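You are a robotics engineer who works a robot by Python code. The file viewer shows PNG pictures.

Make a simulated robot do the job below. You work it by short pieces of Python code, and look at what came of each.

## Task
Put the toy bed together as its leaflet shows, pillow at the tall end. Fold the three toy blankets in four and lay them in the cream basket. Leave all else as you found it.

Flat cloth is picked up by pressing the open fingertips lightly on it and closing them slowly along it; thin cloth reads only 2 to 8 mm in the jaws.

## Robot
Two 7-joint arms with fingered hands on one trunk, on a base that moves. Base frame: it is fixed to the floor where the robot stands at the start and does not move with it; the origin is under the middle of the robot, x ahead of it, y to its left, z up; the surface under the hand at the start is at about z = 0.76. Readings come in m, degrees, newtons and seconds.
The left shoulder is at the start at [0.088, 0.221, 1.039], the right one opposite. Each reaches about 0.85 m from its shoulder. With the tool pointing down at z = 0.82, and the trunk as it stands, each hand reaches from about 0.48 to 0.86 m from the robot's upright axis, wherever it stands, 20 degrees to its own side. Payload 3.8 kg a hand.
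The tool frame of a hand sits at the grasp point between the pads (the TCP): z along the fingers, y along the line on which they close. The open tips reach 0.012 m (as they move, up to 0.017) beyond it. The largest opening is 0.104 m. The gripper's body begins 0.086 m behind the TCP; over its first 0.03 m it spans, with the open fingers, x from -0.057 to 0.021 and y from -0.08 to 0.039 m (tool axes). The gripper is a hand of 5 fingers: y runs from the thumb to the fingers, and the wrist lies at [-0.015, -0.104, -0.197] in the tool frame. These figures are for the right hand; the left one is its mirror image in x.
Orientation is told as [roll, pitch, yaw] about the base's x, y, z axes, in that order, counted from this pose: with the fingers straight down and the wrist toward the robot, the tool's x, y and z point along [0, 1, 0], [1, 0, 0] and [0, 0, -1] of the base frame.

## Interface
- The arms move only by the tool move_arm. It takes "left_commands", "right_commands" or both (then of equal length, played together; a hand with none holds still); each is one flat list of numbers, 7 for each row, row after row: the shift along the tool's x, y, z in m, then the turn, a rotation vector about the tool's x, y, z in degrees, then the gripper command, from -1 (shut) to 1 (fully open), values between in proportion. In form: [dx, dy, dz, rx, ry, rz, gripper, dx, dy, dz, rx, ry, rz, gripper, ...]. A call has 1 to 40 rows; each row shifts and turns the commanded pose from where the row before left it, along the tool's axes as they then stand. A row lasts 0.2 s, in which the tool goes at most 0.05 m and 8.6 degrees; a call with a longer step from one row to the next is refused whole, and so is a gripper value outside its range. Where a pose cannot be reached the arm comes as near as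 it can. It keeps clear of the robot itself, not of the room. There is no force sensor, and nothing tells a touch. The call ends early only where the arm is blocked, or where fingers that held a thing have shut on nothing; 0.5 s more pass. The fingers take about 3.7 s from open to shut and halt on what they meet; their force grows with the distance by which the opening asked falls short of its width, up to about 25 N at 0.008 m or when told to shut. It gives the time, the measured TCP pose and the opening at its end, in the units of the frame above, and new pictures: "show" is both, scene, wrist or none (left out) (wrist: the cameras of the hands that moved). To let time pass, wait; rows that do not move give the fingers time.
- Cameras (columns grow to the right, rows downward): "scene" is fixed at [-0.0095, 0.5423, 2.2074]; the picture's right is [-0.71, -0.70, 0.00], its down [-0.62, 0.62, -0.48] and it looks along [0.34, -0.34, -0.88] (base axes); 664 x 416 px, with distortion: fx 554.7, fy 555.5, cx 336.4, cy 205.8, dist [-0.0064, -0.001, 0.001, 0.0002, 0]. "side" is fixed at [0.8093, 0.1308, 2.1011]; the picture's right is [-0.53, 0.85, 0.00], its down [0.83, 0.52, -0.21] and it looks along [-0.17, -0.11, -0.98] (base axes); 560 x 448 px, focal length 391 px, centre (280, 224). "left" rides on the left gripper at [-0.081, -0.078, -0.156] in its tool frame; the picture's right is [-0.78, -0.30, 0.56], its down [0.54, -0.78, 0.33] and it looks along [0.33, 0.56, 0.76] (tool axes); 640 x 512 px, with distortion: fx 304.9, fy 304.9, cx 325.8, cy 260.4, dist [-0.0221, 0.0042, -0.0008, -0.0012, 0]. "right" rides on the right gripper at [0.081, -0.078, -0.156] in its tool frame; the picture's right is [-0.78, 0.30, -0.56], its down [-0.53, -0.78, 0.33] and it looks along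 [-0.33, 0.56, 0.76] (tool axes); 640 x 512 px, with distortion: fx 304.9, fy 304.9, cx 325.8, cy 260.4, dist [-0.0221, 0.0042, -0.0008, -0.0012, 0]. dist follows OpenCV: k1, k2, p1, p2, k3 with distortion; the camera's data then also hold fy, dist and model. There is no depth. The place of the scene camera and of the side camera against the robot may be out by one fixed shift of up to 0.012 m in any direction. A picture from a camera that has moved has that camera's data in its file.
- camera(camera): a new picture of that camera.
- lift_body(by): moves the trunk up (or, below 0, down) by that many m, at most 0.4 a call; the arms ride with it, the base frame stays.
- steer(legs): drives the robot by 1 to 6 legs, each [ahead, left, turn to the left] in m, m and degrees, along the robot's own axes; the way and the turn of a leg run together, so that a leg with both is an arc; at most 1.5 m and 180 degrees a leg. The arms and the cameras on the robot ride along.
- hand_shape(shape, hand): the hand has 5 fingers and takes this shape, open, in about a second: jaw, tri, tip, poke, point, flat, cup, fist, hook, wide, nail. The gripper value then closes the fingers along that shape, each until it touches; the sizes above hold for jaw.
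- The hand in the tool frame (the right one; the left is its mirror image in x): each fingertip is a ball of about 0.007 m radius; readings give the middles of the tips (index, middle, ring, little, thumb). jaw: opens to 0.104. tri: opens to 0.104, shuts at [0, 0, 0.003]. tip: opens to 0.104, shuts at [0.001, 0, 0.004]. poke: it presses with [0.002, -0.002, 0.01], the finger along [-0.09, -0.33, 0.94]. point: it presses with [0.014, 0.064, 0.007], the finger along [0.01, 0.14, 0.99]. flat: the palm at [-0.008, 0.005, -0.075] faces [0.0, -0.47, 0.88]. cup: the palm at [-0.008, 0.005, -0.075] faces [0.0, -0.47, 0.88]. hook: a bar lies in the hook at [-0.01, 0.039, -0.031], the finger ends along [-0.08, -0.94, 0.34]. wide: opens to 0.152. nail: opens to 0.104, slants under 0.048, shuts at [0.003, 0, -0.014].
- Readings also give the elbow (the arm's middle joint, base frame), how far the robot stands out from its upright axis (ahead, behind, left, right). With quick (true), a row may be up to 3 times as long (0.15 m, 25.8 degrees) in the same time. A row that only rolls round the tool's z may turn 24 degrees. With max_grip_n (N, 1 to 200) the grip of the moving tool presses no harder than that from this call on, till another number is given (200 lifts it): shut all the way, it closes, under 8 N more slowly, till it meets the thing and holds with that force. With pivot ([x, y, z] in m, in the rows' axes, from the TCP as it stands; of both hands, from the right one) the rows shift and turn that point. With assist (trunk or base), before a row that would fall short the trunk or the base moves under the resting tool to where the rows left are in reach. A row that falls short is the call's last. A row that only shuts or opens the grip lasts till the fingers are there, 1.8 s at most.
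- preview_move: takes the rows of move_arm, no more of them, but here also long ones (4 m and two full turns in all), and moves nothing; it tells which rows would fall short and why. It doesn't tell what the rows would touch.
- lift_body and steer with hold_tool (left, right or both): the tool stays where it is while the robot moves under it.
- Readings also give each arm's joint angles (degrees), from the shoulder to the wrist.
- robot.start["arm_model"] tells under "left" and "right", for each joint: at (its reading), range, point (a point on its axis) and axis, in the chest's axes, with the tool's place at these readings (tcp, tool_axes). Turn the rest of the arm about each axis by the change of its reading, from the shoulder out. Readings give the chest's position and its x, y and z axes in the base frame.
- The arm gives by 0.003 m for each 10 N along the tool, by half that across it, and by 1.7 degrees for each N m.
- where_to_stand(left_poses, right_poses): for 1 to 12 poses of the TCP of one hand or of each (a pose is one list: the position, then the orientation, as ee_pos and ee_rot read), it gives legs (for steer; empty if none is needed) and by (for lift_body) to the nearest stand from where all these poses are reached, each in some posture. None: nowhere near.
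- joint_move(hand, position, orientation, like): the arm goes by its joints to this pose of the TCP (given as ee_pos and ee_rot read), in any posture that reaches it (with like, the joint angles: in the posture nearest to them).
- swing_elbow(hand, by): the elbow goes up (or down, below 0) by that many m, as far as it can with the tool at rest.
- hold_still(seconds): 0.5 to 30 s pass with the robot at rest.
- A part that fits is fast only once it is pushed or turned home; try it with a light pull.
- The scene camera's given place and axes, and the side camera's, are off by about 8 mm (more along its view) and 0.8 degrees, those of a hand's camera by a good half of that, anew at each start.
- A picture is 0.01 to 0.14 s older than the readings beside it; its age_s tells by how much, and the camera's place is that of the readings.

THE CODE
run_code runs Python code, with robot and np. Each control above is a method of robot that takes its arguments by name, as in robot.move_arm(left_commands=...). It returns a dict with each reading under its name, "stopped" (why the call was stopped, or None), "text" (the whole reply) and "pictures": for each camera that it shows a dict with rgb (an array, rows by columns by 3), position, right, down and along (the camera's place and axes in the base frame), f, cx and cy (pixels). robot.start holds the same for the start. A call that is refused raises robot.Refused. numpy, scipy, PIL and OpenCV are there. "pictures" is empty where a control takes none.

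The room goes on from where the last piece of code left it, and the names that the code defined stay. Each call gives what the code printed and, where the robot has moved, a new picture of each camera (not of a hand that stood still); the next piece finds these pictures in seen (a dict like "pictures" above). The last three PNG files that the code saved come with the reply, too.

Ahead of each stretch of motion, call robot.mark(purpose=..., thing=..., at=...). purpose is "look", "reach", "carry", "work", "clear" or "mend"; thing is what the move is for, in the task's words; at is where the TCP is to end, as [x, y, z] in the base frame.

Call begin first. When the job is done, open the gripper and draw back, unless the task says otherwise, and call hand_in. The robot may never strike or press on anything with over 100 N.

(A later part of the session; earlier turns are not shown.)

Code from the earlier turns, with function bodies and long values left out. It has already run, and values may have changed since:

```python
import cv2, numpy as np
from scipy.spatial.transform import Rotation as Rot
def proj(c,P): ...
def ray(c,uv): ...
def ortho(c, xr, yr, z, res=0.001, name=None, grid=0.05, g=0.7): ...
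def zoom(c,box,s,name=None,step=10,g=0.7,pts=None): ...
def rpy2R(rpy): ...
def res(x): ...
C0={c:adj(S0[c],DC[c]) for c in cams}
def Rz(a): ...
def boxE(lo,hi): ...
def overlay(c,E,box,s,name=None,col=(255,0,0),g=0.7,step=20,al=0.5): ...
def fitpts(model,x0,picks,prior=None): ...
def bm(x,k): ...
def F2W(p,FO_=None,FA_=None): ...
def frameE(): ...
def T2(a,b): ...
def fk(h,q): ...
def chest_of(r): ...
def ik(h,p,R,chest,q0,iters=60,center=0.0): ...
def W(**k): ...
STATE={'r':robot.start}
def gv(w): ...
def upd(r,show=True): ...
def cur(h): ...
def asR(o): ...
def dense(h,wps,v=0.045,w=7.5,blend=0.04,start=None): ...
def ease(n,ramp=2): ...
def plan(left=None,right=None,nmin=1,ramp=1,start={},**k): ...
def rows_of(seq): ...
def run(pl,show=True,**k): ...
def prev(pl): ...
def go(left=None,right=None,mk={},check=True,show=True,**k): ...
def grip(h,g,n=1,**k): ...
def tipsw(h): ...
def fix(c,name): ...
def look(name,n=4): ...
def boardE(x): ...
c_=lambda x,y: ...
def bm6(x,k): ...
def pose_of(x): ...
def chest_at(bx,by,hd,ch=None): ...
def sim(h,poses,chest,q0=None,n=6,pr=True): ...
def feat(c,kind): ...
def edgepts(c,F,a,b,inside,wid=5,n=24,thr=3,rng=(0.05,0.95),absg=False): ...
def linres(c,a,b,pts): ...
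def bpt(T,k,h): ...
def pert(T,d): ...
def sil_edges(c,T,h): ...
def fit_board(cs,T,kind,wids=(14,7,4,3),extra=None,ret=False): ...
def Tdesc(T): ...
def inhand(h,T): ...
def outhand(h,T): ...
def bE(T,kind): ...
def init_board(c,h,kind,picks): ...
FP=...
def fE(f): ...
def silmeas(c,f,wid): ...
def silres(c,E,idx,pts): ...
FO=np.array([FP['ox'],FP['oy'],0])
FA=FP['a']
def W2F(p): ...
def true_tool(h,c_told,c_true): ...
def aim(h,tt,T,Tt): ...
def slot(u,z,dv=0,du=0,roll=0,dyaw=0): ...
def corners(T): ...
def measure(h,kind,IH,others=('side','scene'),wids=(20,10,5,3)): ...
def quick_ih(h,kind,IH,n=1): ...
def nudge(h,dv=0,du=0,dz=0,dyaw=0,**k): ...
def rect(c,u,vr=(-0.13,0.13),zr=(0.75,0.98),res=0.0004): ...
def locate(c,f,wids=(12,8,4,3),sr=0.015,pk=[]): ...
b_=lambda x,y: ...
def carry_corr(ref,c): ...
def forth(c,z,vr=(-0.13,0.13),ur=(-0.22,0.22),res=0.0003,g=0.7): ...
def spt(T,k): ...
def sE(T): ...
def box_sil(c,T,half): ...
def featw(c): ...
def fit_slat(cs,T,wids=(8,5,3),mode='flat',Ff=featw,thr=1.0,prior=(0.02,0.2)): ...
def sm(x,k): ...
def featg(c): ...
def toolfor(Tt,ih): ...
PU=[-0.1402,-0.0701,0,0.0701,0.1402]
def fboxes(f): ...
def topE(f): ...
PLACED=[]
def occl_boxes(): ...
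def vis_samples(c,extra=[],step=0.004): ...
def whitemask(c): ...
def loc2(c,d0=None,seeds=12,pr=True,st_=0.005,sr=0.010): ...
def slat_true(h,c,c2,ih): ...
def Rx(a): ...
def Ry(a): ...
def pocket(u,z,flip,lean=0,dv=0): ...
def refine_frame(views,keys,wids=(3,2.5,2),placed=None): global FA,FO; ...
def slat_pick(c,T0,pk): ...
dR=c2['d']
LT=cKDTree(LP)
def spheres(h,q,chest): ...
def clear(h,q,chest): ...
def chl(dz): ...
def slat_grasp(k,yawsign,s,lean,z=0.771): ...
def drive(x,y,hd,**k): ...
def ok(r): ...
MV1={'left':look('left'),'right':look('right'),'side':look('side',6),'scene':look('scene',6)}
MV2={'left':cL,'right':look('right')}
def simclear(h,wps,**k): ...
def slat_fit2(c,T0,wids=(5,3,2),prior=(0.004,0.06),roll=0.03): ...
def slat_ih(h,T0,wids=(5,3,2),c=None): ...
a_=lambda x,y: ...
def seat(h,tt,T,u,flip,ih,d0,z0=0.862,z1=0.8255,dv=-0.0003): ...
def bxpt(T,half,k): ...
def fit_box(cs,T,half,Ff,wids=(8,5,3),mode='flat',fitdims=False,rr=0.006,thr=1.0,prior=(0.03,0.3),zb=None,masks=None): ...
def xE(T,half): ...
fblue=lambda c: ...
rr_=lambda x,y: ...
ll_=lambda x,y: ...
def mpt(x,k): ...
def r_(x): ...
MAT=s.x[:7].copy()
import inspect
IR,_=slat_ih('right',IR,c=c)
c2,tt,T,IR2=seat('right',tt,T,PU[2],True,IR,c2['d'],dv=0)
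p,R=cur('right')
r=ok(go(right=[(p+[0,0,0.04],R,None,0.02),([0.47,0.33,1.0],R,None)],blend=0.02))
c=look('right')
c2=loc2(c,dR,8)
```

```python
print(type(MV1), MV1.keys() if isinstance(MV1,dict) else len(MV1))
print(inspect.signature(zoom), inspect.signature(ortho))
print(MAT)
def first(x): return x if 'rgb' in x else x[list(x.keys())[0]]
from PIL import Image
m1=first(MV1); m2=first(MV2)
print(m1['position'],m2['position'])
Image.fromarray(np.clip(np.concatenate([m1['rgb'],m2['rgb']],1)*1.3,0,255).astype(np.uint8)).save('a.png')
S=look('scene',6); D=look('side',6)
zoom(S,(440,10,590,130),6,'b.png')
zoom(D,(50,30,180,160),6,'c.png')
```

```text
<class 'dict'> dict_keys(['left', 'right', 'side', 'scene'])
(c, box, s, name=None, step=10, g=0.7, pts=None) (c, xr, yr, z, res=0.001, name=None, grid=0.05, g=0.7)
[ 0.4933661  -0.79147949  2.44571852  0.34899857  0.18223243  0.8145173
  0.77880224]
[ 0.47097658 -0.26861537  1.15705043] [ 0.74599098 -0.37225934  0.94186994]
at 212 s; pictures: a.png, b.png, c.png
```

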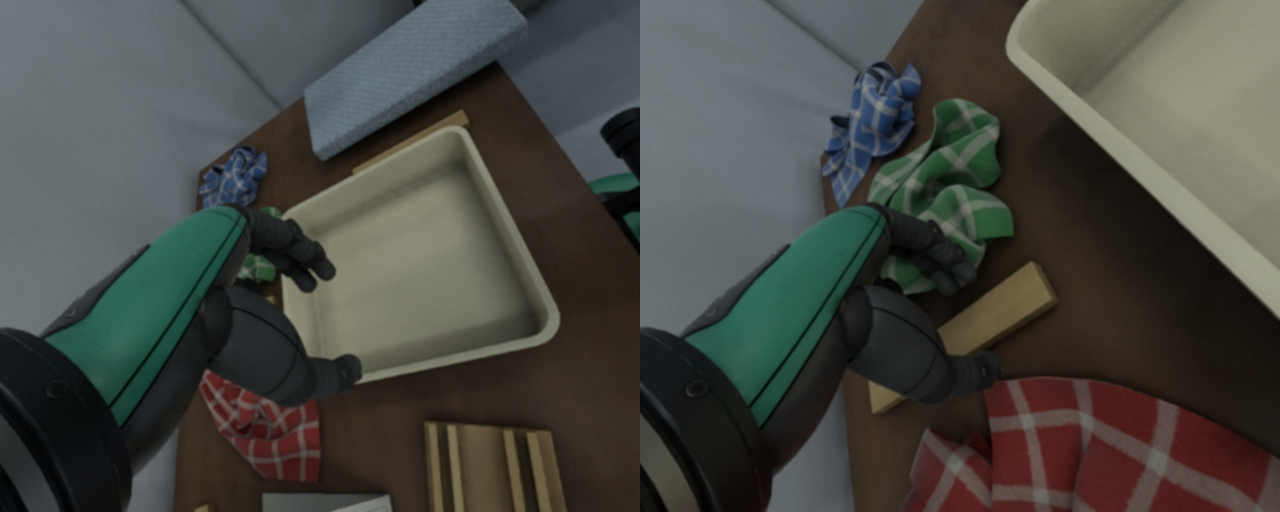

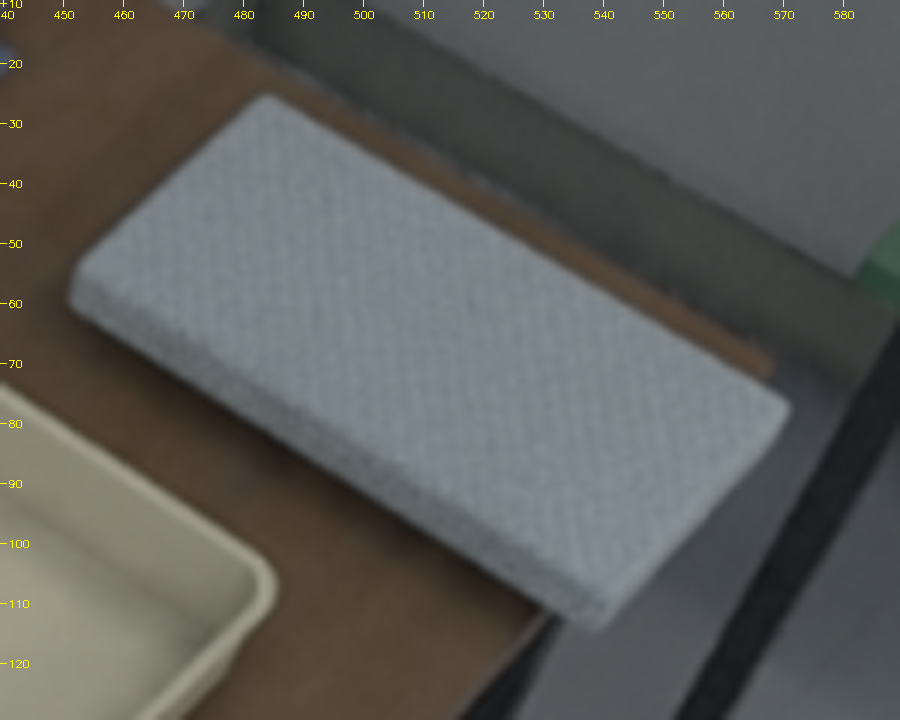

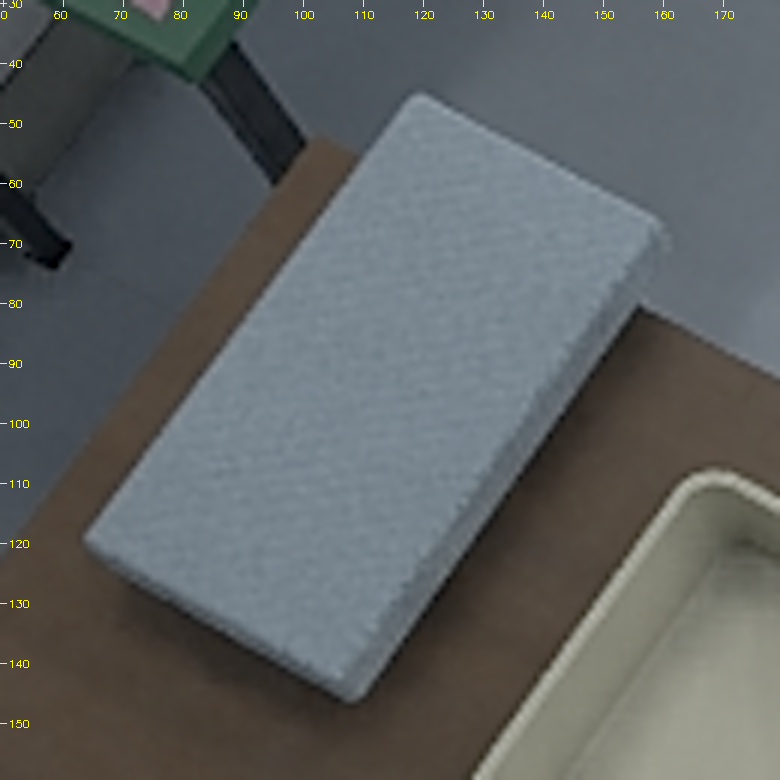

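```python
for l in STATE['r']['text'].split('\n'):
    if 'fingertips' in l or 'width' in l: print(l)
print([ (k,v) for k,v in robot.start.items() if 'fingertips' in k])
Lc=look('left',6)
zoom(Lc,(180,0,380,220),4.5,'a.png')
zoom(MV1['left'],(290,0,540,180),4,'b.png')
```

```text
left_gripper_width: 0.0472
left_fingertips: [[-0.009, 0.0324, 0.0042], [0.0086, 0.0324, 0.0036], [0.0243, -0.0079, -0.056], [0.0366, -0.007, -0.0621], [0.0004, -0.0327, 0.0024]]
right_gripper_width: 0.0374
right_fingertips: [[0.0087, 0.0266, 0.0039], [-0.0095, 0.0261, 0.0043], [-0.025, -0.0071, -0.0558], [-0.0357, -0.0085, -0.0617], [-0.0006, -0.0267, 0.0029]]
[('left_fingertips', [[-0.0056, 0.0583, 0.003], [0.0108, 0.0591, 0.0046], [0.0282, 0.0603, -0.0005], [0.0429, 0.0579, -0.0185], [0.0002, -0.0587, 0.0016]]), ('right_fingertips', [[0.0067, 0.059, 0.0027], [-0.0113, 0.0588, 0.0036], [-0.0277, 0.0597, 0.0004], [-0.0429, 0.0571, -0.0188], [-0.0002, -0.0589, 0.0023]])]
at 212 s; pictures: a.png, b.png
```

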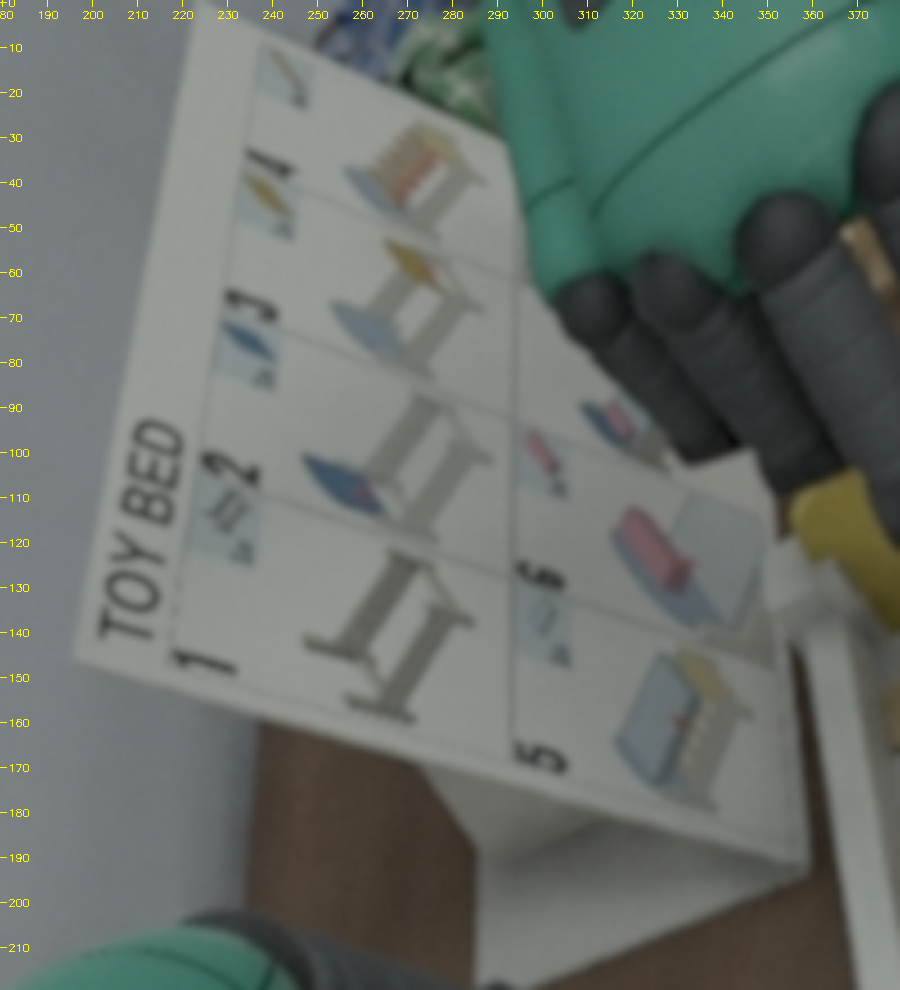

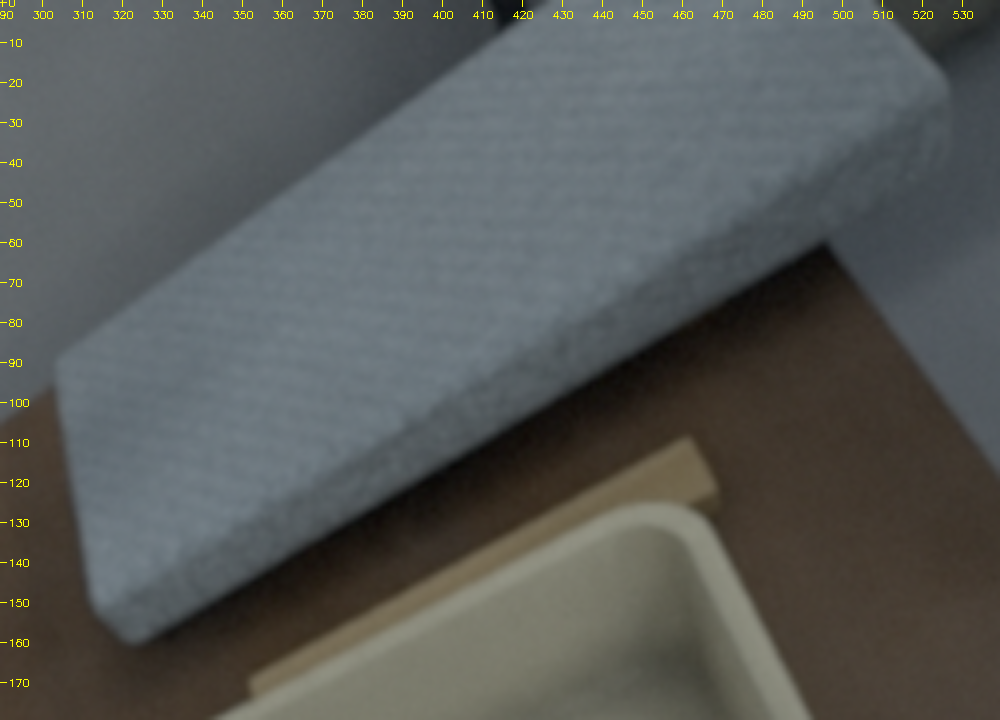

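```python
MH=np.array([0.1745,0.0912,0.019])
OPL,OPR=0.09,0.09
def tipsL(w): return np.array([[-0.009,w/2+0.0085,0.004],[0.0086,w/2+0.0085,0.0036],[0.0003,-w/2-0.0085,0.002]])
def tipsR(w): return np.array([[0.0087,w/2+0.008,0.0035],[-0.0095,w/2+0.008,0.004],[-0.0004,-w/2-0.008,0.0025]])
def mgrip(c,yaw,gL=0,gR=0,dep=0.016,rollR=22,pitL=20,yL=-90):
    """c: centre of the mattress's top face. gives poses of both tools; g: gap between tips and side"""
    Rm=Rz(yaw); c=np.array(c,float)
    RL=rpy2R([0,-pitL,yL]); pL=np.array([0,MH[1]+0.007+gL,-dep])-RL@tipsL(OPL)[2]
    RR=rpy2R([rollR,0,0]); t=tipsR(OPR)@RR.T; a=np.degrees(np.arctan2(t[0,1]-t[2,1],t[0,0]-t[2,0])); RR=Rz(-a)@RR; t=tipsR(OPR)@RR.T
    pR=np.array([0,-MH[1]-0.007-gR,-dep])-(t[0]+t[2])/2
    return (c+Rm@pL,Rm@RL),(c+Rm@pR,Rm@RR)
cm=np.array([MAT[0],MAT[1],0.815]); ym=MAT[2]
for (bx,by,hd) in [(0.10,-0.40,-45),(0.08,-0.45,-45),(0.10,-0.35,-45)]:
    print('--- base',bx,by,hd)
    ch=chest_at(bx,by,hd); 
    Lp,Rp=mgrip(cm,ym); Lu,Ru=mgrip(cm+[0,0,0.17],ym); Lb,Rb=mgrip(cm+[0,0,0.06],ym)
    oL=sim('left',[Lu,Lp,Lu,Lb],ch); oR=sim('right',[Ru,Rp,Ru,Rb],ch)
    for i in range(4):
        A,ra=spheres('left',oL[i][0],ch); B,rb=spheres('right',oR[i][0],ch)
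        print(round((np.linalg.norm(A[:,None]-B[None],axis=2)-ra[:,None]-rb[None]).min(),3),end=' ')
    rel=Rz(-hd)@(cm-[bx,by,0]); hd2=hd+(90+FA-ym); b2=np.r_[FO[:2],0]-Rz(hd2)@rel; print('\nrel',rel.round(3),'bed stand',b2[:2].round(3),round(hd2,1))
```

```text
--- base 0.1 -0.4 -45
left [ 0.491 -0.743  0.989] [ -0. -20. -88.] q [ 55.  46. -59. 113.  49. -46.  20.] err 0.0 0.0 elb [ 0.54 -0.25  1.09] wr [ 0.5  -0.58  1.14]
left [ 0.491 -0.743  0.819] [ -0. -20. -88.] q [ 41.  40. -65.  97.  36. -26.  17.] err 0.0 0.0 elb [ 0.5  -0.25  1.03] wr [ 0.5  -0.58  0.97]
left [ 0.491 -0.743  0.989] [ -0. -20. -88.] q [ 55.  46. -58. 113.  49. -46.  20.] err 0.0 0.0 elb [ 0.54 -0.25  1.09] wr [ 0.5  -0.58  1.14]
left [ 0.491 -0.743  0.879] [ -0. -20. -88.] q [ 45.  43. -62. 104.  40. -33.  18.] err 0.0 0.0 elb [ 0.52 -0.25  1.05] wr [ 0.5  -0.58  1.03]
right [ 0.497 -0.895  0.97 ] [22.  0. -2.] q [ 73.  20. -55.  49.  89. -68. -19.] err 0.0 0.0 elb [ 0.1  -0.82  1.13] wr [ 0.39 -0.98  1.15]
right [ 0.497 -0.895  0.8  ] [22.  0. -2.] q [ 68.   3. -48.  11.  91. -57. -50.] err 0.0054 1.0 elb [ 0.16 -0.76  1.11] wr [ 0.38 -0.97  0.98]
right [ 0.497 -0.895  0.97 ] [22.  0. -2.] q [ 71.  19. -51.  49.  86. -70. -19.] err 0.0 0.0 elb [ 0.1  -0.82  1.12] wr [ 0.39 -0.98  1.15]
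right [ 0.497 -0.895  0.86 ] [22.  0. -2.] q [ 66.  12. -50.  33.  87. -62. -34.] err 0.0 0.0 elb [ 0.12 -0.79  1.1 ] wr [ 0.39 -0.98  1.04]
0.112 0.109 0.112 0.112 
rel [0.555 0.001 0.815] bed stand [ 0.074 -0.017] 45.3
--- base 0.08 -0.45 -45
left [ 0.491 -0.743  0.989] [ -0. -20. -88.] q [ 52.  57. -56. 119.  55. -41.  17.] err 0.0 0.0 elb [ 0.52 -0.25  1.11] wr [ 0.5  -0.58  1.14]
left [ 0.491 -0.743  0.819] [ -0. -20. -88.] q [ 38.  50. -63. 102.  41. -22.  13.] err 0.0 0.0 elb [ 0.49 -0.26  1.05] wr [ 0.5  -0.58  0.97]
left [ 0.491 -0.743  0.989] [ -0. -20. -88.] q [ 51.  57. -56. 119.  55. -42.  16.] err 0.0 0.0 elb [ 0.52 -0.25  1.11] wr [ 0.5  -0.58  1.14]
left [ 0.491 -0.743  0.879] [ -0. -20. -88.] q [ 41.  53. -60. 110.  45. -29.  15.] err 0.0 0.0 elb [ 0.5  -0.25  1.07] wr [ 0.5  -0.58  1.03]
right [ 0.497 -0.895  0.97 ] [22.  0. -2.] q [ 71.  19. -56.  58.  86. -65. -10.] err 0.0 0.0 elb [ 0.08 -0.87  1.12] wr [ 0.39 -0.98  1.15]
right [ 0.497 -0.895  0.8  ] [22.  0. -2.] q [ 62.   6. -54.  28.  89. -54. -36.] err 0.0 0.0 elb [ 0.12 -0.81  1.08] wr [ 0.39 -0.98  0.98]
right [ 0.497 -0.895  0.97 ] [22.  0. -2.] q [ 70.  19. -55.  58.  85. -66. -10.] err 0.0 0.0 elb [ 0.08 -0.87  1.12] wr [ 0.39 -0.98  1.15]
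right [ 0.497 -0.895  0.86 ] [22.  0. -2.] q [ 63.  14. -55.  45.  85. -58. -23.] err 0.0 0.0 elb [ 0.09 -0.84  1.08] wr [ 0.39 -0.98  1.04]
0.112 0.112 0.112 0.112 
rel [0.534 0.051 0.815] bed stand [ 0.124 -0.037] 45.3
--- base 0.1 -0.35 -45
left [ 0.491 -0.743  0.989] [ -0. -20. -88.] q [ 59.  37. -61. 103.  49. -46.  19.] err 0.0 0.0 elb [ 0.54 -0.25  1.09] wr [ 0.5  -0.58  1.14]
left [ 0.491 -0.743  0.819] [ -0. -20. -88.] q [ 46.  31. -67.  86.  39. -26.  14.] err 0.0 0.0 elb [ 0.5  -0.25  1.03] wr [ 0.5  -0.58  0.97]
left [ 0.491 -0.743  0.989] [ -0. -20. -88.] q [ 58.  37. -60. 103.  48. -47.  18.] err 0.0 0.0 elb [ 0.53 -0.25  1.08] wr [ 0.5  -0.58  1.14]
left [ 0.491 -0.743  0.879] [ -0. -20. -88.] q [ 49.  34. -64.  94.  41. -34.  16.] err 0.0 0.0 elb [ 0.51 -0.25  1.04] wr [ 0.5  -0.58  1.03]
right [ 0.497 -0.895  0.97 ] [22.  0. -2.] q [ 84.   6. -52.  11.  93. -72. -41.] err 0.0006 0.1 elb [ 0.16 -0.74  1.18] wr [ 0.39 -0.98  1.15]
right [ 0.497 -0.895  0.8  ] [22.  0. -2.] q [ 70.   3. -50.   5.  95. -58. -55.] err 0.0334 2.8 elb [ 0.16 -0.72  1.12] wr [ 0.37 -0.94  0.98]
right [ 0.497 -0.895  0.97 ] [22.  0. -2.] q [ 84.   6. -51.  11.  91. -72. -41.] err 0.0006 0.1 elb [ 0.16 -0.74  1.18] wr [ 0.39 -0.98  1.15]
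right [ 0.497 -0.895  0.86 ] [22.  0. -2.] q [ 76.   3. -49.   4.  93. -63. -51.] err 0.018 1.7 elb [ 0.17 -0.72  1.15] wr [ 0.38 -0.96  1.04]
0.112 0.082 0.112 0.097 
rel [ 0.59  -0.034  0.815] bed stand [ 0.024 -0.017] 45.3
at 212 s; pictures: none, as the robot has not moved
```

```python
for (bx,by,hd) in [(0.10,-0.42,-30),(0.10,-0.42,-25),(0.10,-0.42,-35)]:
    print('--- base',bx,by,hd)
    ch=chest_at(bx,by,hd); 
    Lp,Rp=mgrip(cm,ym); Lu,Ru=mgrip(cm+[0,0,0.17],ym); Lb,Rb=mgrip(cm+[0,0,0.06],ym)
    oL=sim('left',[Lu,Lp],ch); oR=sim('right',[Ru,Rp],ch)
    for i in range(2):
        A,ra=spheres('left',oL[i][0],ch); B,rb=spheres('right',oR[i][0],ch)
        print(round((np.linalg.norm(A[:,None]-B[None],axis=2)-ra[:,None]-rb[None]).min(),3),end=' ')
    rel=Rz(-hd)@(cm-[bx,by,0]); hd2=hd+(90+FA-ym); b2=np.r_[FO[:2],0]-Rz(hd2)@rel; print('\nrel',rel.round(3),'bed stand',b2[:2].round(3),round(hd2,1))
def arcleg(a,b):
    d=Rz(-a[2])@[b[0]-a[0],b[1]-a[1],0]; an=b[2]-a[2]
    if abs(an)>0.5:
        t=np.radians(an); d=Rz(-an/2)@d*(t/2)/np.sin(t/2)
    return [float(d[0]),float(d[1]),float(an)]
def arcpts(a,leg,n=20):
    x=np.array(a,float); out=[]
    for i in range(n):
        v=Rz(x[2]+leg[2]/n/2)@[leg[0]/n,leg[1]/n,0]; x=x+[v[0],v[1],leg[2]/n]; out.append(x.copy())
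    return out
def route(wps,a=None):
    a=np.array(STATE['r']['robot x, y, heading'] if a is None else a,float); legs=[];pts=[a]
    for b in wps: l=arcleg(a,b); legs.append(l); pts+=arcpts(a,l); a=np.array(b,float)
    return legs,np.array(pts)
def edge_x(y): return np.interp(y,[-0.97,-0.47,0,0.4,0.65],[0.36,0.335,0.31,0.295,0.283])
def kneegap(x):
    P=np.array([[.16,.1,0],[.16,-.1,0]])@Rz(x[2]).T+[x[0],x[1],0]; return (edge_x(P[:,1])-P[:,0]).min()
print(LT.data.min(0),LT.data.max(0))
```

```text
--- base 0.1 -0.42 -30
left [ 0.491 -0.743  0.989] [ -0. -20. -88.] q [ 60.  29. -64. 103.  56. -46.   8.] err 0.0 0.0 elb [ 0.49 -0.25  1.08] wr [ 0.5  -0.58  1.14]
left [ 0.491 -0.743  0.819] [ -0. -20. -88.] q [ 48.  25. -71.  86.  52. -27.  -3.] err 0.0 0.0 elb [ 0.46 -0.26  1.02] wr [ 0.5  -0.58  0.97]
right [ 0.497 -0.895  0.97 ] [22.  0. -2.] q [ 59.  48. -48.  78.  90. -64.  -5.] err 0.0 0.0 elb [ 0.07 -0.89  1.11] wr [ 0.39 -0.98  1.15]
right [ 0.497 -0.895  0.8  ] [22.  0. -2.] q [ 48.  38. -48.  60.  90. -51. -24.] err 0.0 0.0 elb [ 0.09 -0.86  1.05] wr [ 0.39 -0.98  0.98]
0.112 0.112 
rel [ 0.526 -0.125  0.815] bed stand [ 0.094 -0.017] 60.3
--- base 0.1 -0.42 -25
left [ 0.491 -0.743  0.989] [ -0. -20. -88.] q [ 62.  23. -66.  98.  58. -46.   4.] err 0.0 0.0 elb [ 0.48 -0.25  1.08] wr [ 0.5  -0.58  1.14]
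left [ 0.491 -0.743  0.819] [ -0. -20. -88.] q [ 50.  19. -73.  81.  57. -27. -10.] err 0.0 0.0 elb [ 0.44 -0.26  1.02] wr [ 0.5  -0.58  0.97]
right [ 0.497 -0.895  0.97 ] [22.  0. -2.] q [ 54.  57. -45.  84.  92. -61.  -3.] err 0.0 0.0 elb [ 0.07 -0.91  1.12] wr [ 0.39 -0.98  1.15]
right [ 0.497 -0.895  0.8  ] [22.  0. -2.] q [ 42.  46. -46.  67.  92. -49. -21.] err 0.0 0.0 elb [ 0.09 -0.87  1.06] wr [ 0.39 -0.98  0.98]
0.112 0.112 
rel [ 0.514 -0.17   0.815] bed stand [ 0.094 -0.017] 65.3
--- base 0.1 -0.42 -35
left [ 0.491 -0.743  0.989] [ -0. -20. -88.] q [ 58.  36. -62. 108.  54. -46.  12.] err 0.0 0.0 elb [ 0.51 -0.25  1.08] wr [ 0.5  -0.58  1.14]
left [ 0.491 -0.743  0.819] [ -0. -20. -88.] q [ 46.  31. -69.  91.  46. -26.   4.] err 0.0 0.0 elb [ 0.47 -0.25  1.03] wr [ 0.5  -0.58  0.97]
right [ 0.497 -0.895  0.97 ] [22.  0. -2.] q [ 64.  40. -51.  72.  89. -65.  -7.] err 0.0 0.0 elb [ 0.08 -0.88  1.11] wr [ 0.39 -0.98  1.15]
right [ 0.497 -0.895  0.8  ] [22.  0. -2.] q [ 53.  29. -50.  52.  89. -53. -27.] err 0.0 0.0 elb [ 0.1  -0.84  1.05] wr [ 0.39 -0.98  0.98]
0.112 0.112 
rel [ 0.535 -0.079  0.815] bed stand [ 0.094 -0.017] 55.3
[ 0.634 -0.181  0.76 ] [0.82   0.2418 1.0245]
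at 212 s; pictures: none, as the robot has not moved
```

```python
legs,pts=route([(0.07,-0.14,0),(0.092,-0.42,-30)])
print(legs,min(kneegap(x) for x in pts))
robot.mark(purpose='reach',thing='mattress',at=[0.49,-0.79,0.81])
r=ok(upd(robot.steer(legs=legs)))
```

```text
[[-0.013247807765896921, -0.41107499995669633, 0.3], [0.09479889815021258, -0.26781402613233757, -30.0]] 0.03960547418019572
t 216.6 stopped: None base [0.0892, -0.4178, -29.5] chest [0.0858, -0.4167, 1.22]
  left [0.6185, -0.3942, 1.061] [0.0, 0.3, -99.3] w 0.0472 q [61.2, 75.1, -45.6, 104.9, 110.3, -76.8, -43.6] elb [0.4451, -0.0459, 1.183]
  right [0.4591, -0.5574, 0.9995] [0.8, 0.5, 61.8] w 0.0374 q [65.3, 26.3, -62.2, 107.4, 81.2, -75.7, -19.4] elb [0.1742, -0.84, 1.0972]
at 217 s; pictures: scene, right, left, side
```

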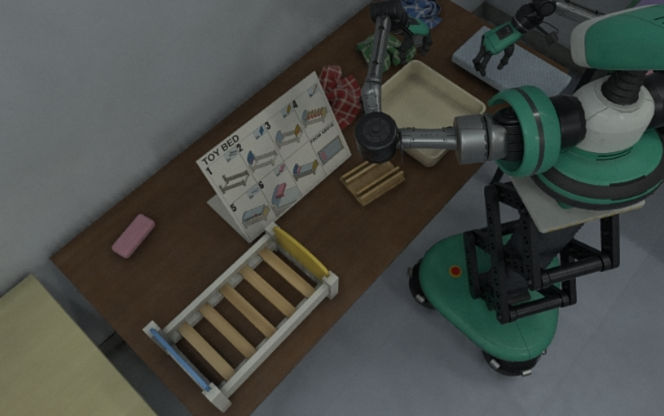

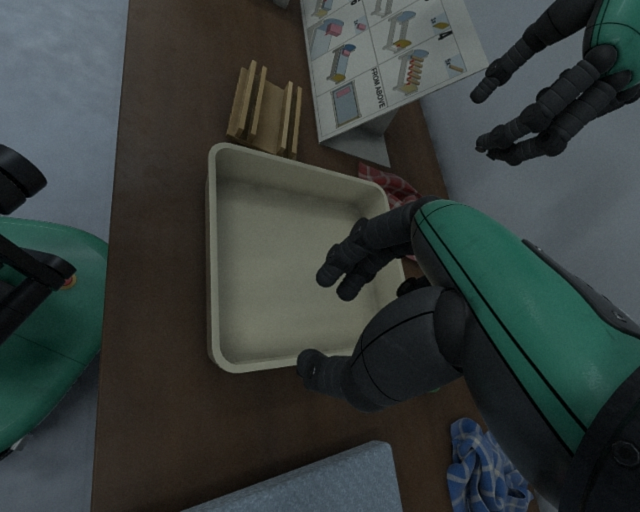

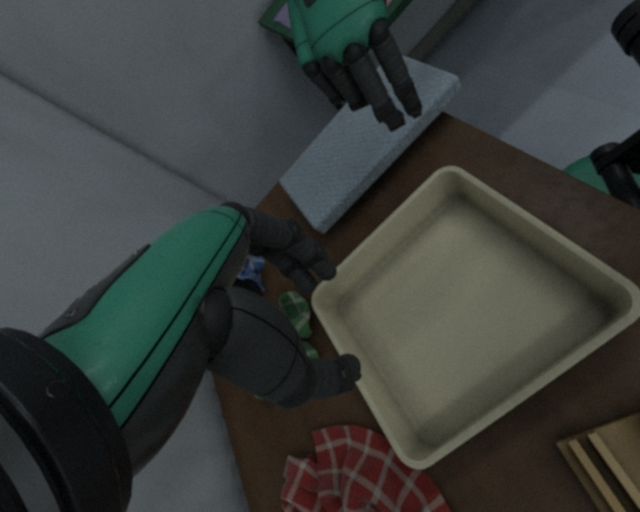

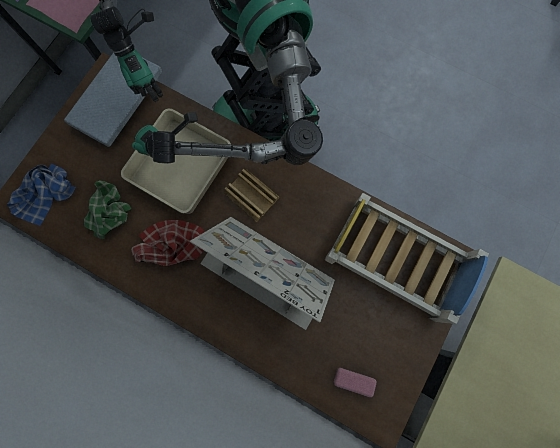

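```python
Lp,Rp=mgrip(cm+[0,0,0.06],ym,0.02,0.02)
robot.mark(purpose='reach',thing='mattress',at=[float(x) for x in Lp[0]])
r=ok(go(left=[(Lp[0]+[0.02,0.08,0.07],Lp[1],gv(OPL)),(Lp[0],Lp[1],None)],right=[(Rp[0]+[0,0.05,0.06],Rp[1],gv(OPR)),(Rp[0],Rp[1],None)],blend=0.05))
print(r['left_fingertips'],r['right_fingertips'])
cL=look('left'); cR=look('right')
Tm=(cm-[0,0,MH[2]],Rz(ym))
overlay(cL,xE(Tm,MH),(0,0,640,512),1.5,'a.png'); overlay(cR,xE(Tm,MH),(0,0,640,512),1.5,'b.png')
```

```text
12 rows: ['every row is in reach']
t 219.4 stopped: None base [0.0893, -0.4173, -29.4] chest [0.086, -0.4146, 1.2197]
  left [0.4903, -0.7215, 0.8799] [-0.1, -20.1, -87.3] w 0.0904 q [47.8, 30.2, -65.0, 97.7, 51.9, -35.5, -0.6] elb [0.4581, -0.2281, 1.033]
  right [0.4976, -0.9133, 0.8613] [22.0, 0.2, -2.3] w 0.0936 q [52.0, 41.3, -46.9, 63.7, 90.0, -57.3, -18.8] elb [0.088, -0.8719, 1.0747]
   ["left joints allow a turn about the tool's z of: [170.0, -110.0]", "right joints allow a turn about the tool's z of: [120.0, -30.0]"]
[[-0.0087, 0.0516, 0.004], [0.0085, 0.051, 0.0038], [0.0243, -0.0079, -0.056], [0.0366, -0.007, -0.0621], [0.0001, -0.0528, 0.0034]] [[0.0098, 0.0509, 0.0037], [-0.0076, 0.0524, 0.0035], [-0.025, -0.0071, -0.0558], [-0.0357, -0.0085, -0.0617], [0.0002, -0.0538, 0.0023]]
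at 219 s; pictures: scene, right, left, side, a.png, b.png
```

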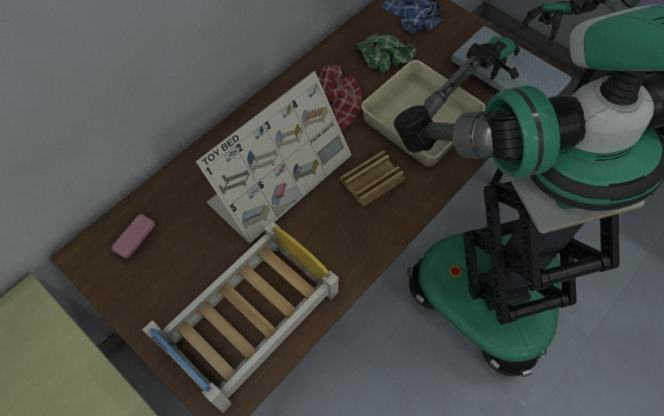

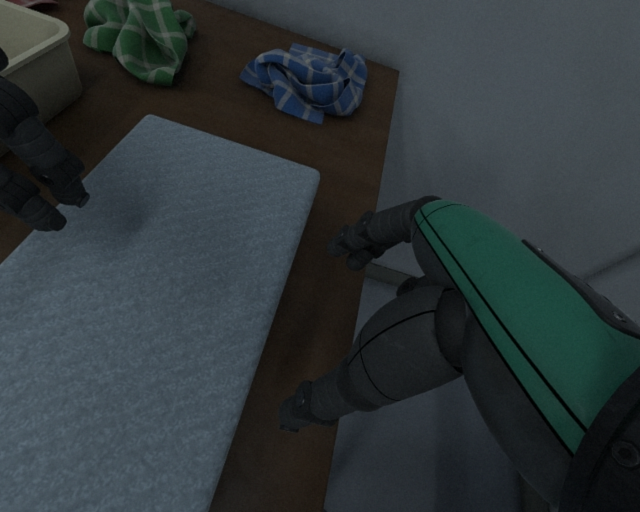

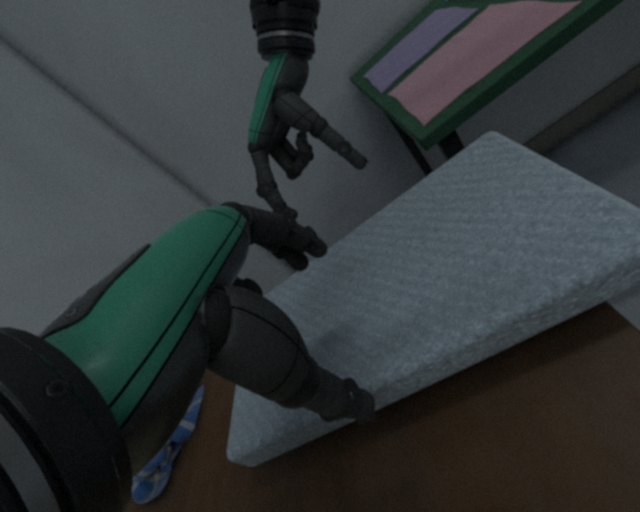

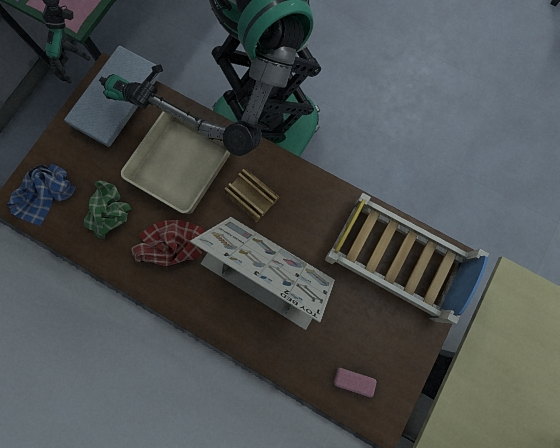

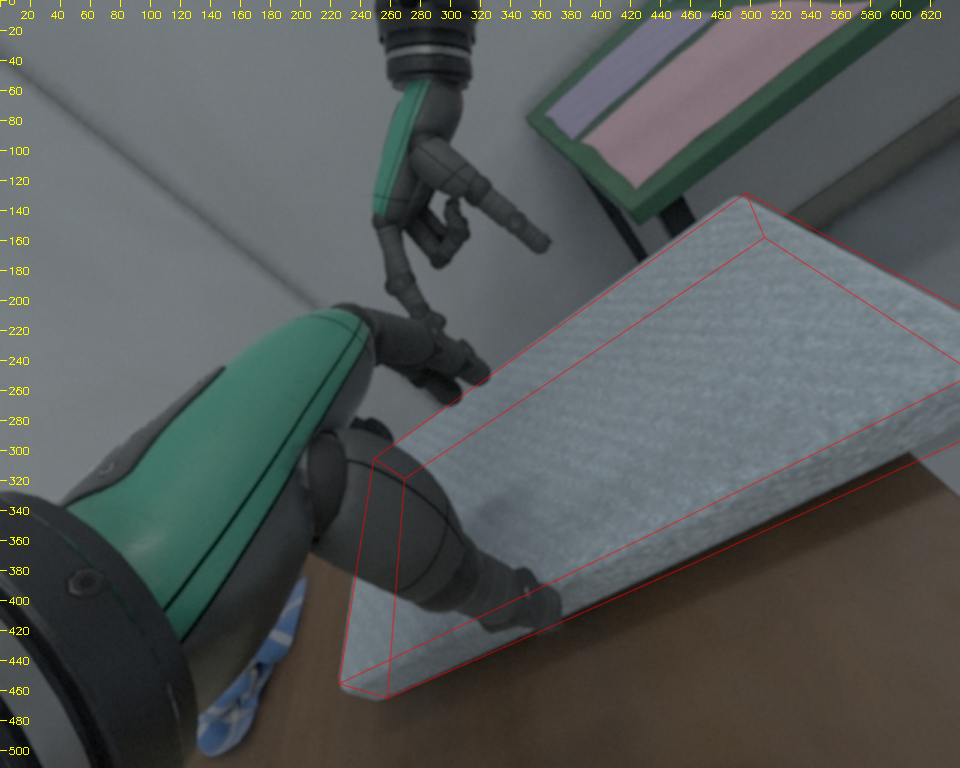

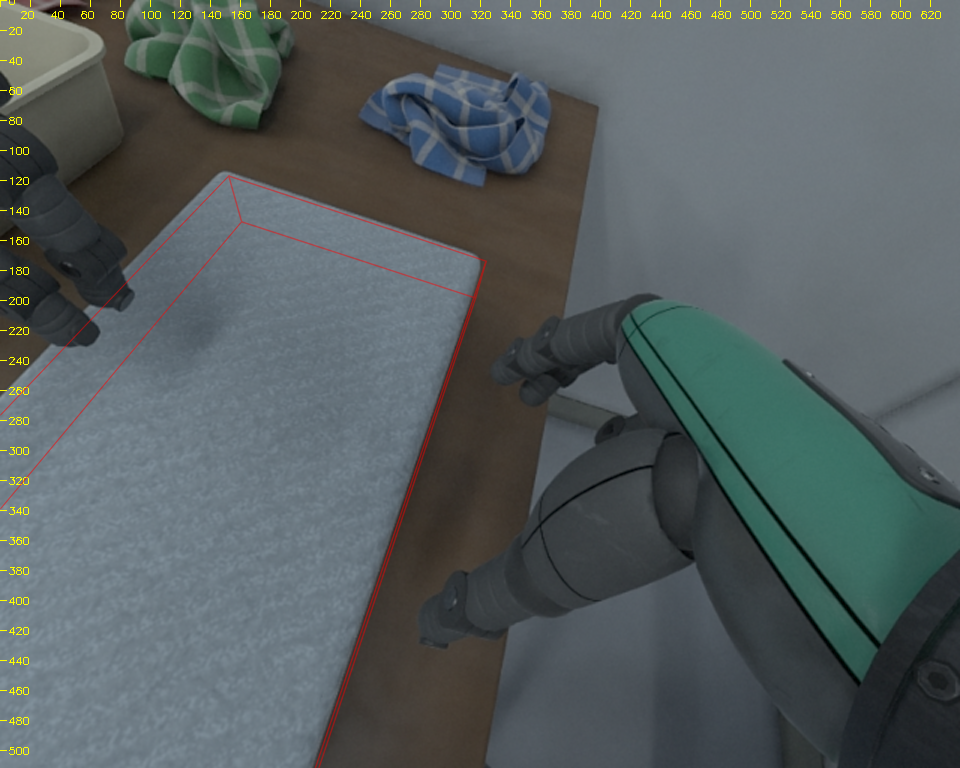

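```python
pR,RR=cur('right'); pL,RL=cur('left')
def onplane(c,uv,p0,n):
    d=ray(c,uv); d=np.array(d).reshape(3); t=((p0-c['position'])@n)/(d@n); return c['position']+t*d
# rectified side view of the right hand (plane tool x=0)
ys=np.arange(-0.13,0.09,0.00025); zs=np.arange(-0.2,0.03,0.00025)
Y,Zz=np.meshgrid(ys,zs); P=pR+Y[...,None]*RR[:,1]+Zz[...,None]*RR[:,2]+0.002*RR[:,0]
uv=proj(cL,P.reshape(-1,3)).reshape(*Y.shape,2).astype(np.float32)
im=cv2.remap(cL['rgb'].astype(np.float32),uv[...,0],uv[...,1],cv2.INTER_CUBIC); im=np.clip(255*(np.clip(im,0,255)/160)**0.7,0,255).astype(np.uint8).copy()
for y in np.arange(-0.12,0.09,0.02):
    x=int((y-ys[0])/0.00025); cv2.line(im,(x,0),(x,im.shape[0]),(255,255,0),1); cv2.putText(im,'%.2f'%y,(x+2,12),0,0.4,(255,255,0))
for z in np.arange(-0.18,0.03,0.02):
    x=int((z-zs[0])/0.00025); cv2.line(im,(0,x),(im.shape[1],x),(255,255,0),1); cv2.putText(im,'%.2f'%z,(2,x-2),0,0.4,(255,255,0))
Image.fromarray(im).save('a.png')
S=look('scene'); D=look('side')
for cs,nm in(([cL,cR,C0['scene'],C0['side']],'all'),([cL,C0['scene'],C0['side']],'L'),([cR,C0['scene'],C0['side']],'R')):
    T_,h_,info=fit_box(cs,Tm,MH,fblue,(8,5,3),mode='free',fitdims=True,rr=0.005)
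    print(nm,Tdesc(T_),h_*2,'top',T_[0][2]+h_[2],info)
```

```text
all (array([ 0.4958, -0.7884,  0.8024]), array([0.5, 0.4, 2.7])) [0.34702016 0.18406557 0.03533979] top 0.8200277541749756 [(29, 25), (26, 15), (18, 17), (8, 1), (0, 0), (4, 4), (26, 26), (12, 12), (0, 0), (20, 20), (0, 0), (4, 4), (30, 30), (3, 3), (16, 16), (20, 20), (4, 4), (4, 4), (30, 30), (28, 28), (20, 20), (20, 20), (3, 3), (4, 4)]
L (array([ 0.4949, -0.7885,  0.8018]), array([-0.1,  0.3,  3.2])) [0.34669556 0.18314633 0.03481623] top 0.819231733252182 [(29, 25), (26, 26), (18, 17), (8, 8), (0, 0), (4, 4), (30, 30), (3, 3), (16, 16), (20, 20), (4, 4), (3, 3), (30, 30), (28, 28), (20, 20), (20, 20), (3, 3), (4, 4)]
R (array([ 0.4944, -0.7883,  0.8017]), array([ 0.2, -0.1,  2.5])) [0.34790998 0.1842265  0.03625884] top 0.819812926492916 [(26, 26), (12, 11), (0, 0), (20, 20), (0, 0), (4, 4), (30, 30), (3, 3), (15, 15), (20, 20), (4, 4), (4, 4), (30, 30), (28, 28), (20, 20), (20, 20), (2, 2), (4, 4)]
at 219 s; pictures: a.png
```

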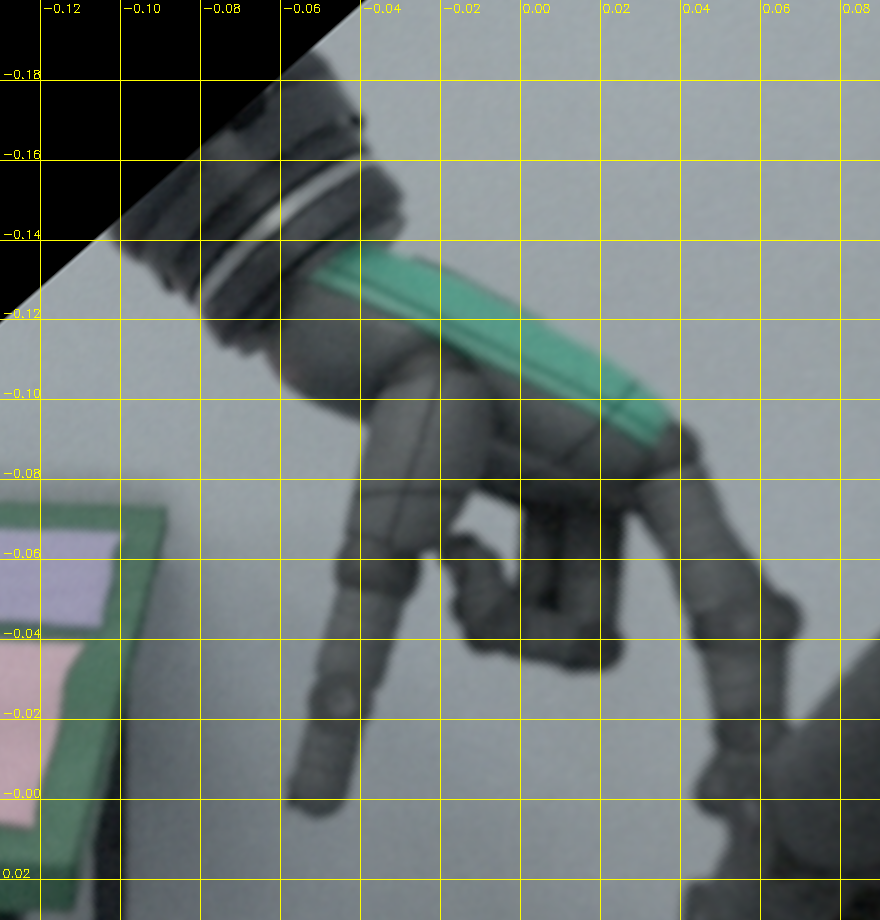

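```python
MH=np.array([0.1736,0.092,0.0176]); ym=2.7
def tipsL(w): return np.array([[-0.0087,0.0516,0.004],[0.0085,0.051,0.0038],[0.0001,-0.0528,0.0034]])
def tipsR(w): return np.array([[0.0098,0.0509,0.0037],[-0.0076,0.0524,0.0035],[0.0002,-0.0538,0.0023]])
cm=np.array([0.495,-0.7884,0.8195])
def mg(dz,gL,gR):
    return mgrip(cm+[0,0,dz],ym,gL,gR,dep=0.0155,pitL=27)[0],mgrip(cm+[0,0,dz-0.003],ym,gL,gR,dep=0.0145,pitL=27)[1]
L1,R1=mg(0.004,0.012,0.012); L2,R2=mg(0,0.0,0.0)
robot.mark(purpose='reach',thing='mattress',at=[float(x) for x in L2[0]])
r=ok(go(left=[(L1[0],L1[1],None,0.02),(L2[0],L2[1],None,0.004)],right=[(R1[0],R1[1],None,0.02),(R2[0],R2[1],None,0.004)],blend=0.004))
def defl(Lc,Rc):
    r=STATE['r']
    for h,(p,R) in(('left',Lc),('right',Rc)):
        q,Q=cur(h); print(h,'dp',((q-p)*1000).round(1),'dR',Rot.from_matrix(Q@R.T).as_rotvec(degrees=True).round(1),'tips',(np.array(r[h+'_fingertips'])[[0,1,4]]*1000).round(1).tolist())
defl(L2,R2)
```

```text
7 rows: ['every row is in reach']
t 221.5 stopped: None base [0.0893, -0.4173, -29.4] chest [0.0862, -0.4147, 1.2197]
  left [0.4927, -0.7354, 0.8303] [0.3, -26.8, -87.5] w 0.0904 q [44.1, 28.0, -68.2, 88.7, 55.7, -20.1, -9.7] elb [0.4431, -0.2329, 1.016]
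  right [0.5019, -0.8933, 0.8028] [21.7, -0.1, -2.3] w 0.0936 q [47.8, 36.8, -47.2, 59.3, 88.8, -51.8, -23.0] elb [0.0961, -0.855, 1.0521]
   ["left joints allow a turn about the tool's z of: [0.0, -60.0]", "right joints allow a turn about the tool's z of: [120.0, -30.0]"]
left dp [ 0.3 -0.4 -0.7] dR [ 0.2 -0.3 -0.1] tips [[-8.7, 51.6, 4.0], [8.5, 51.0, 3.8], [0.1, -52.8, 3.4]]
right dp [ 1.  -0.2 -0.1] dR [-0.3 -0.1  0.1] tips [[9.8, 50.9, 3.7], [-7.6, 52.4, 3.5], [0.2, -53.8, 2.3]]
at 222 s; pictures: scene, right, left, side
```

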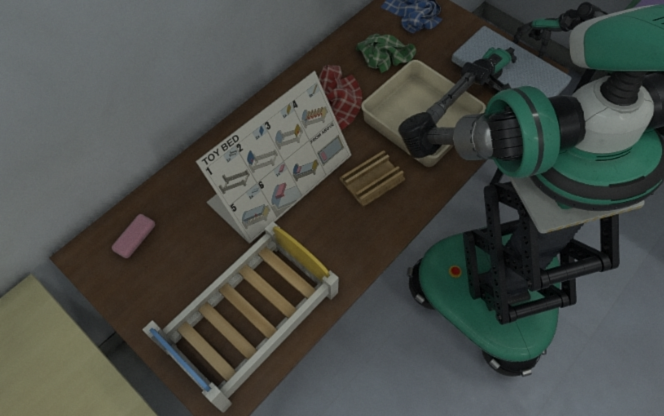

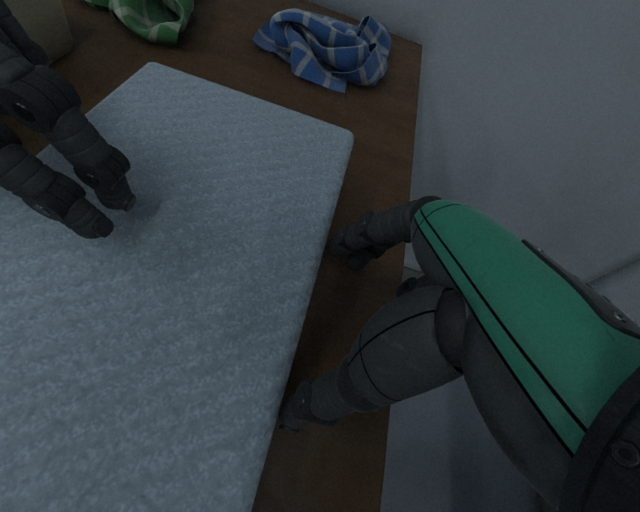

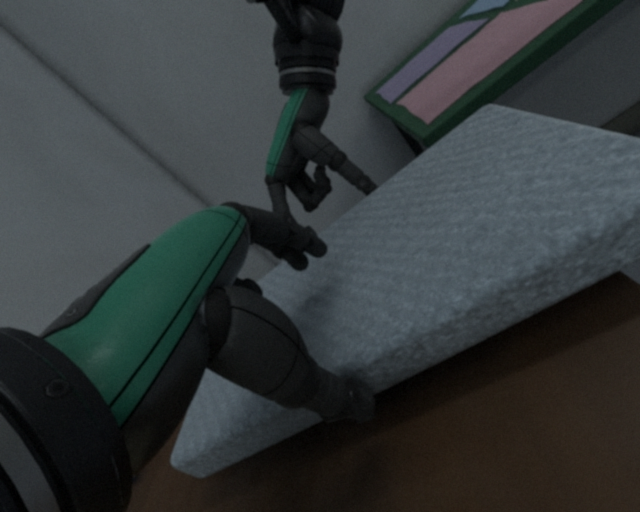

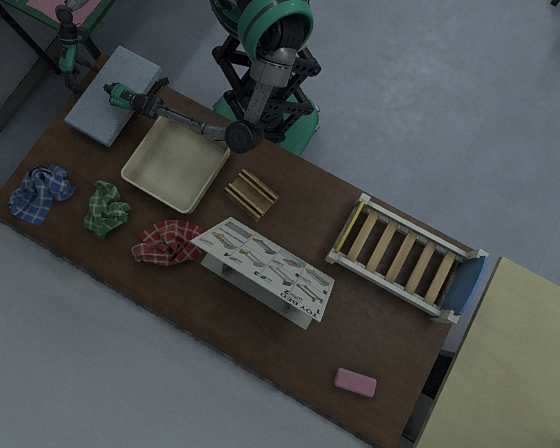

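```python
L3,R3=mg(0,-0.004,-0.004)
r=ok(go(left=[(L3[0],L3[1],None,0.002)],right=[(R3[0],R3[1],None,0.002)],start={'left':L2,'right':R2},check=False,show=False))
defl(L3,R3)
cL=look('left'); cR=look('right')
zoom(cL,(260,310,440,460),5,'a.png'); zoom(cR,(230,190,430,460),3.5,'b.png')
```

```text
left dp [ 0.3 -0.4 -0.2] dR [ 0.3 -0.3 -0.1] tips [[-8.7, 51.6, 4.0], [8.5, 51.0, 3.8], [0.9, -53.8, 3.2]]
right dp [ 0.3 -0.2 -0. ] dR [-0.4 -0.1  0.2] tips [[8.3, 48.3, 5.0], [-7.8, 46.8, 3.5], [-1.7, -44.5, 4.5]]
at 223 s; pictures: scene, right, left, side, a.png, b.png
```

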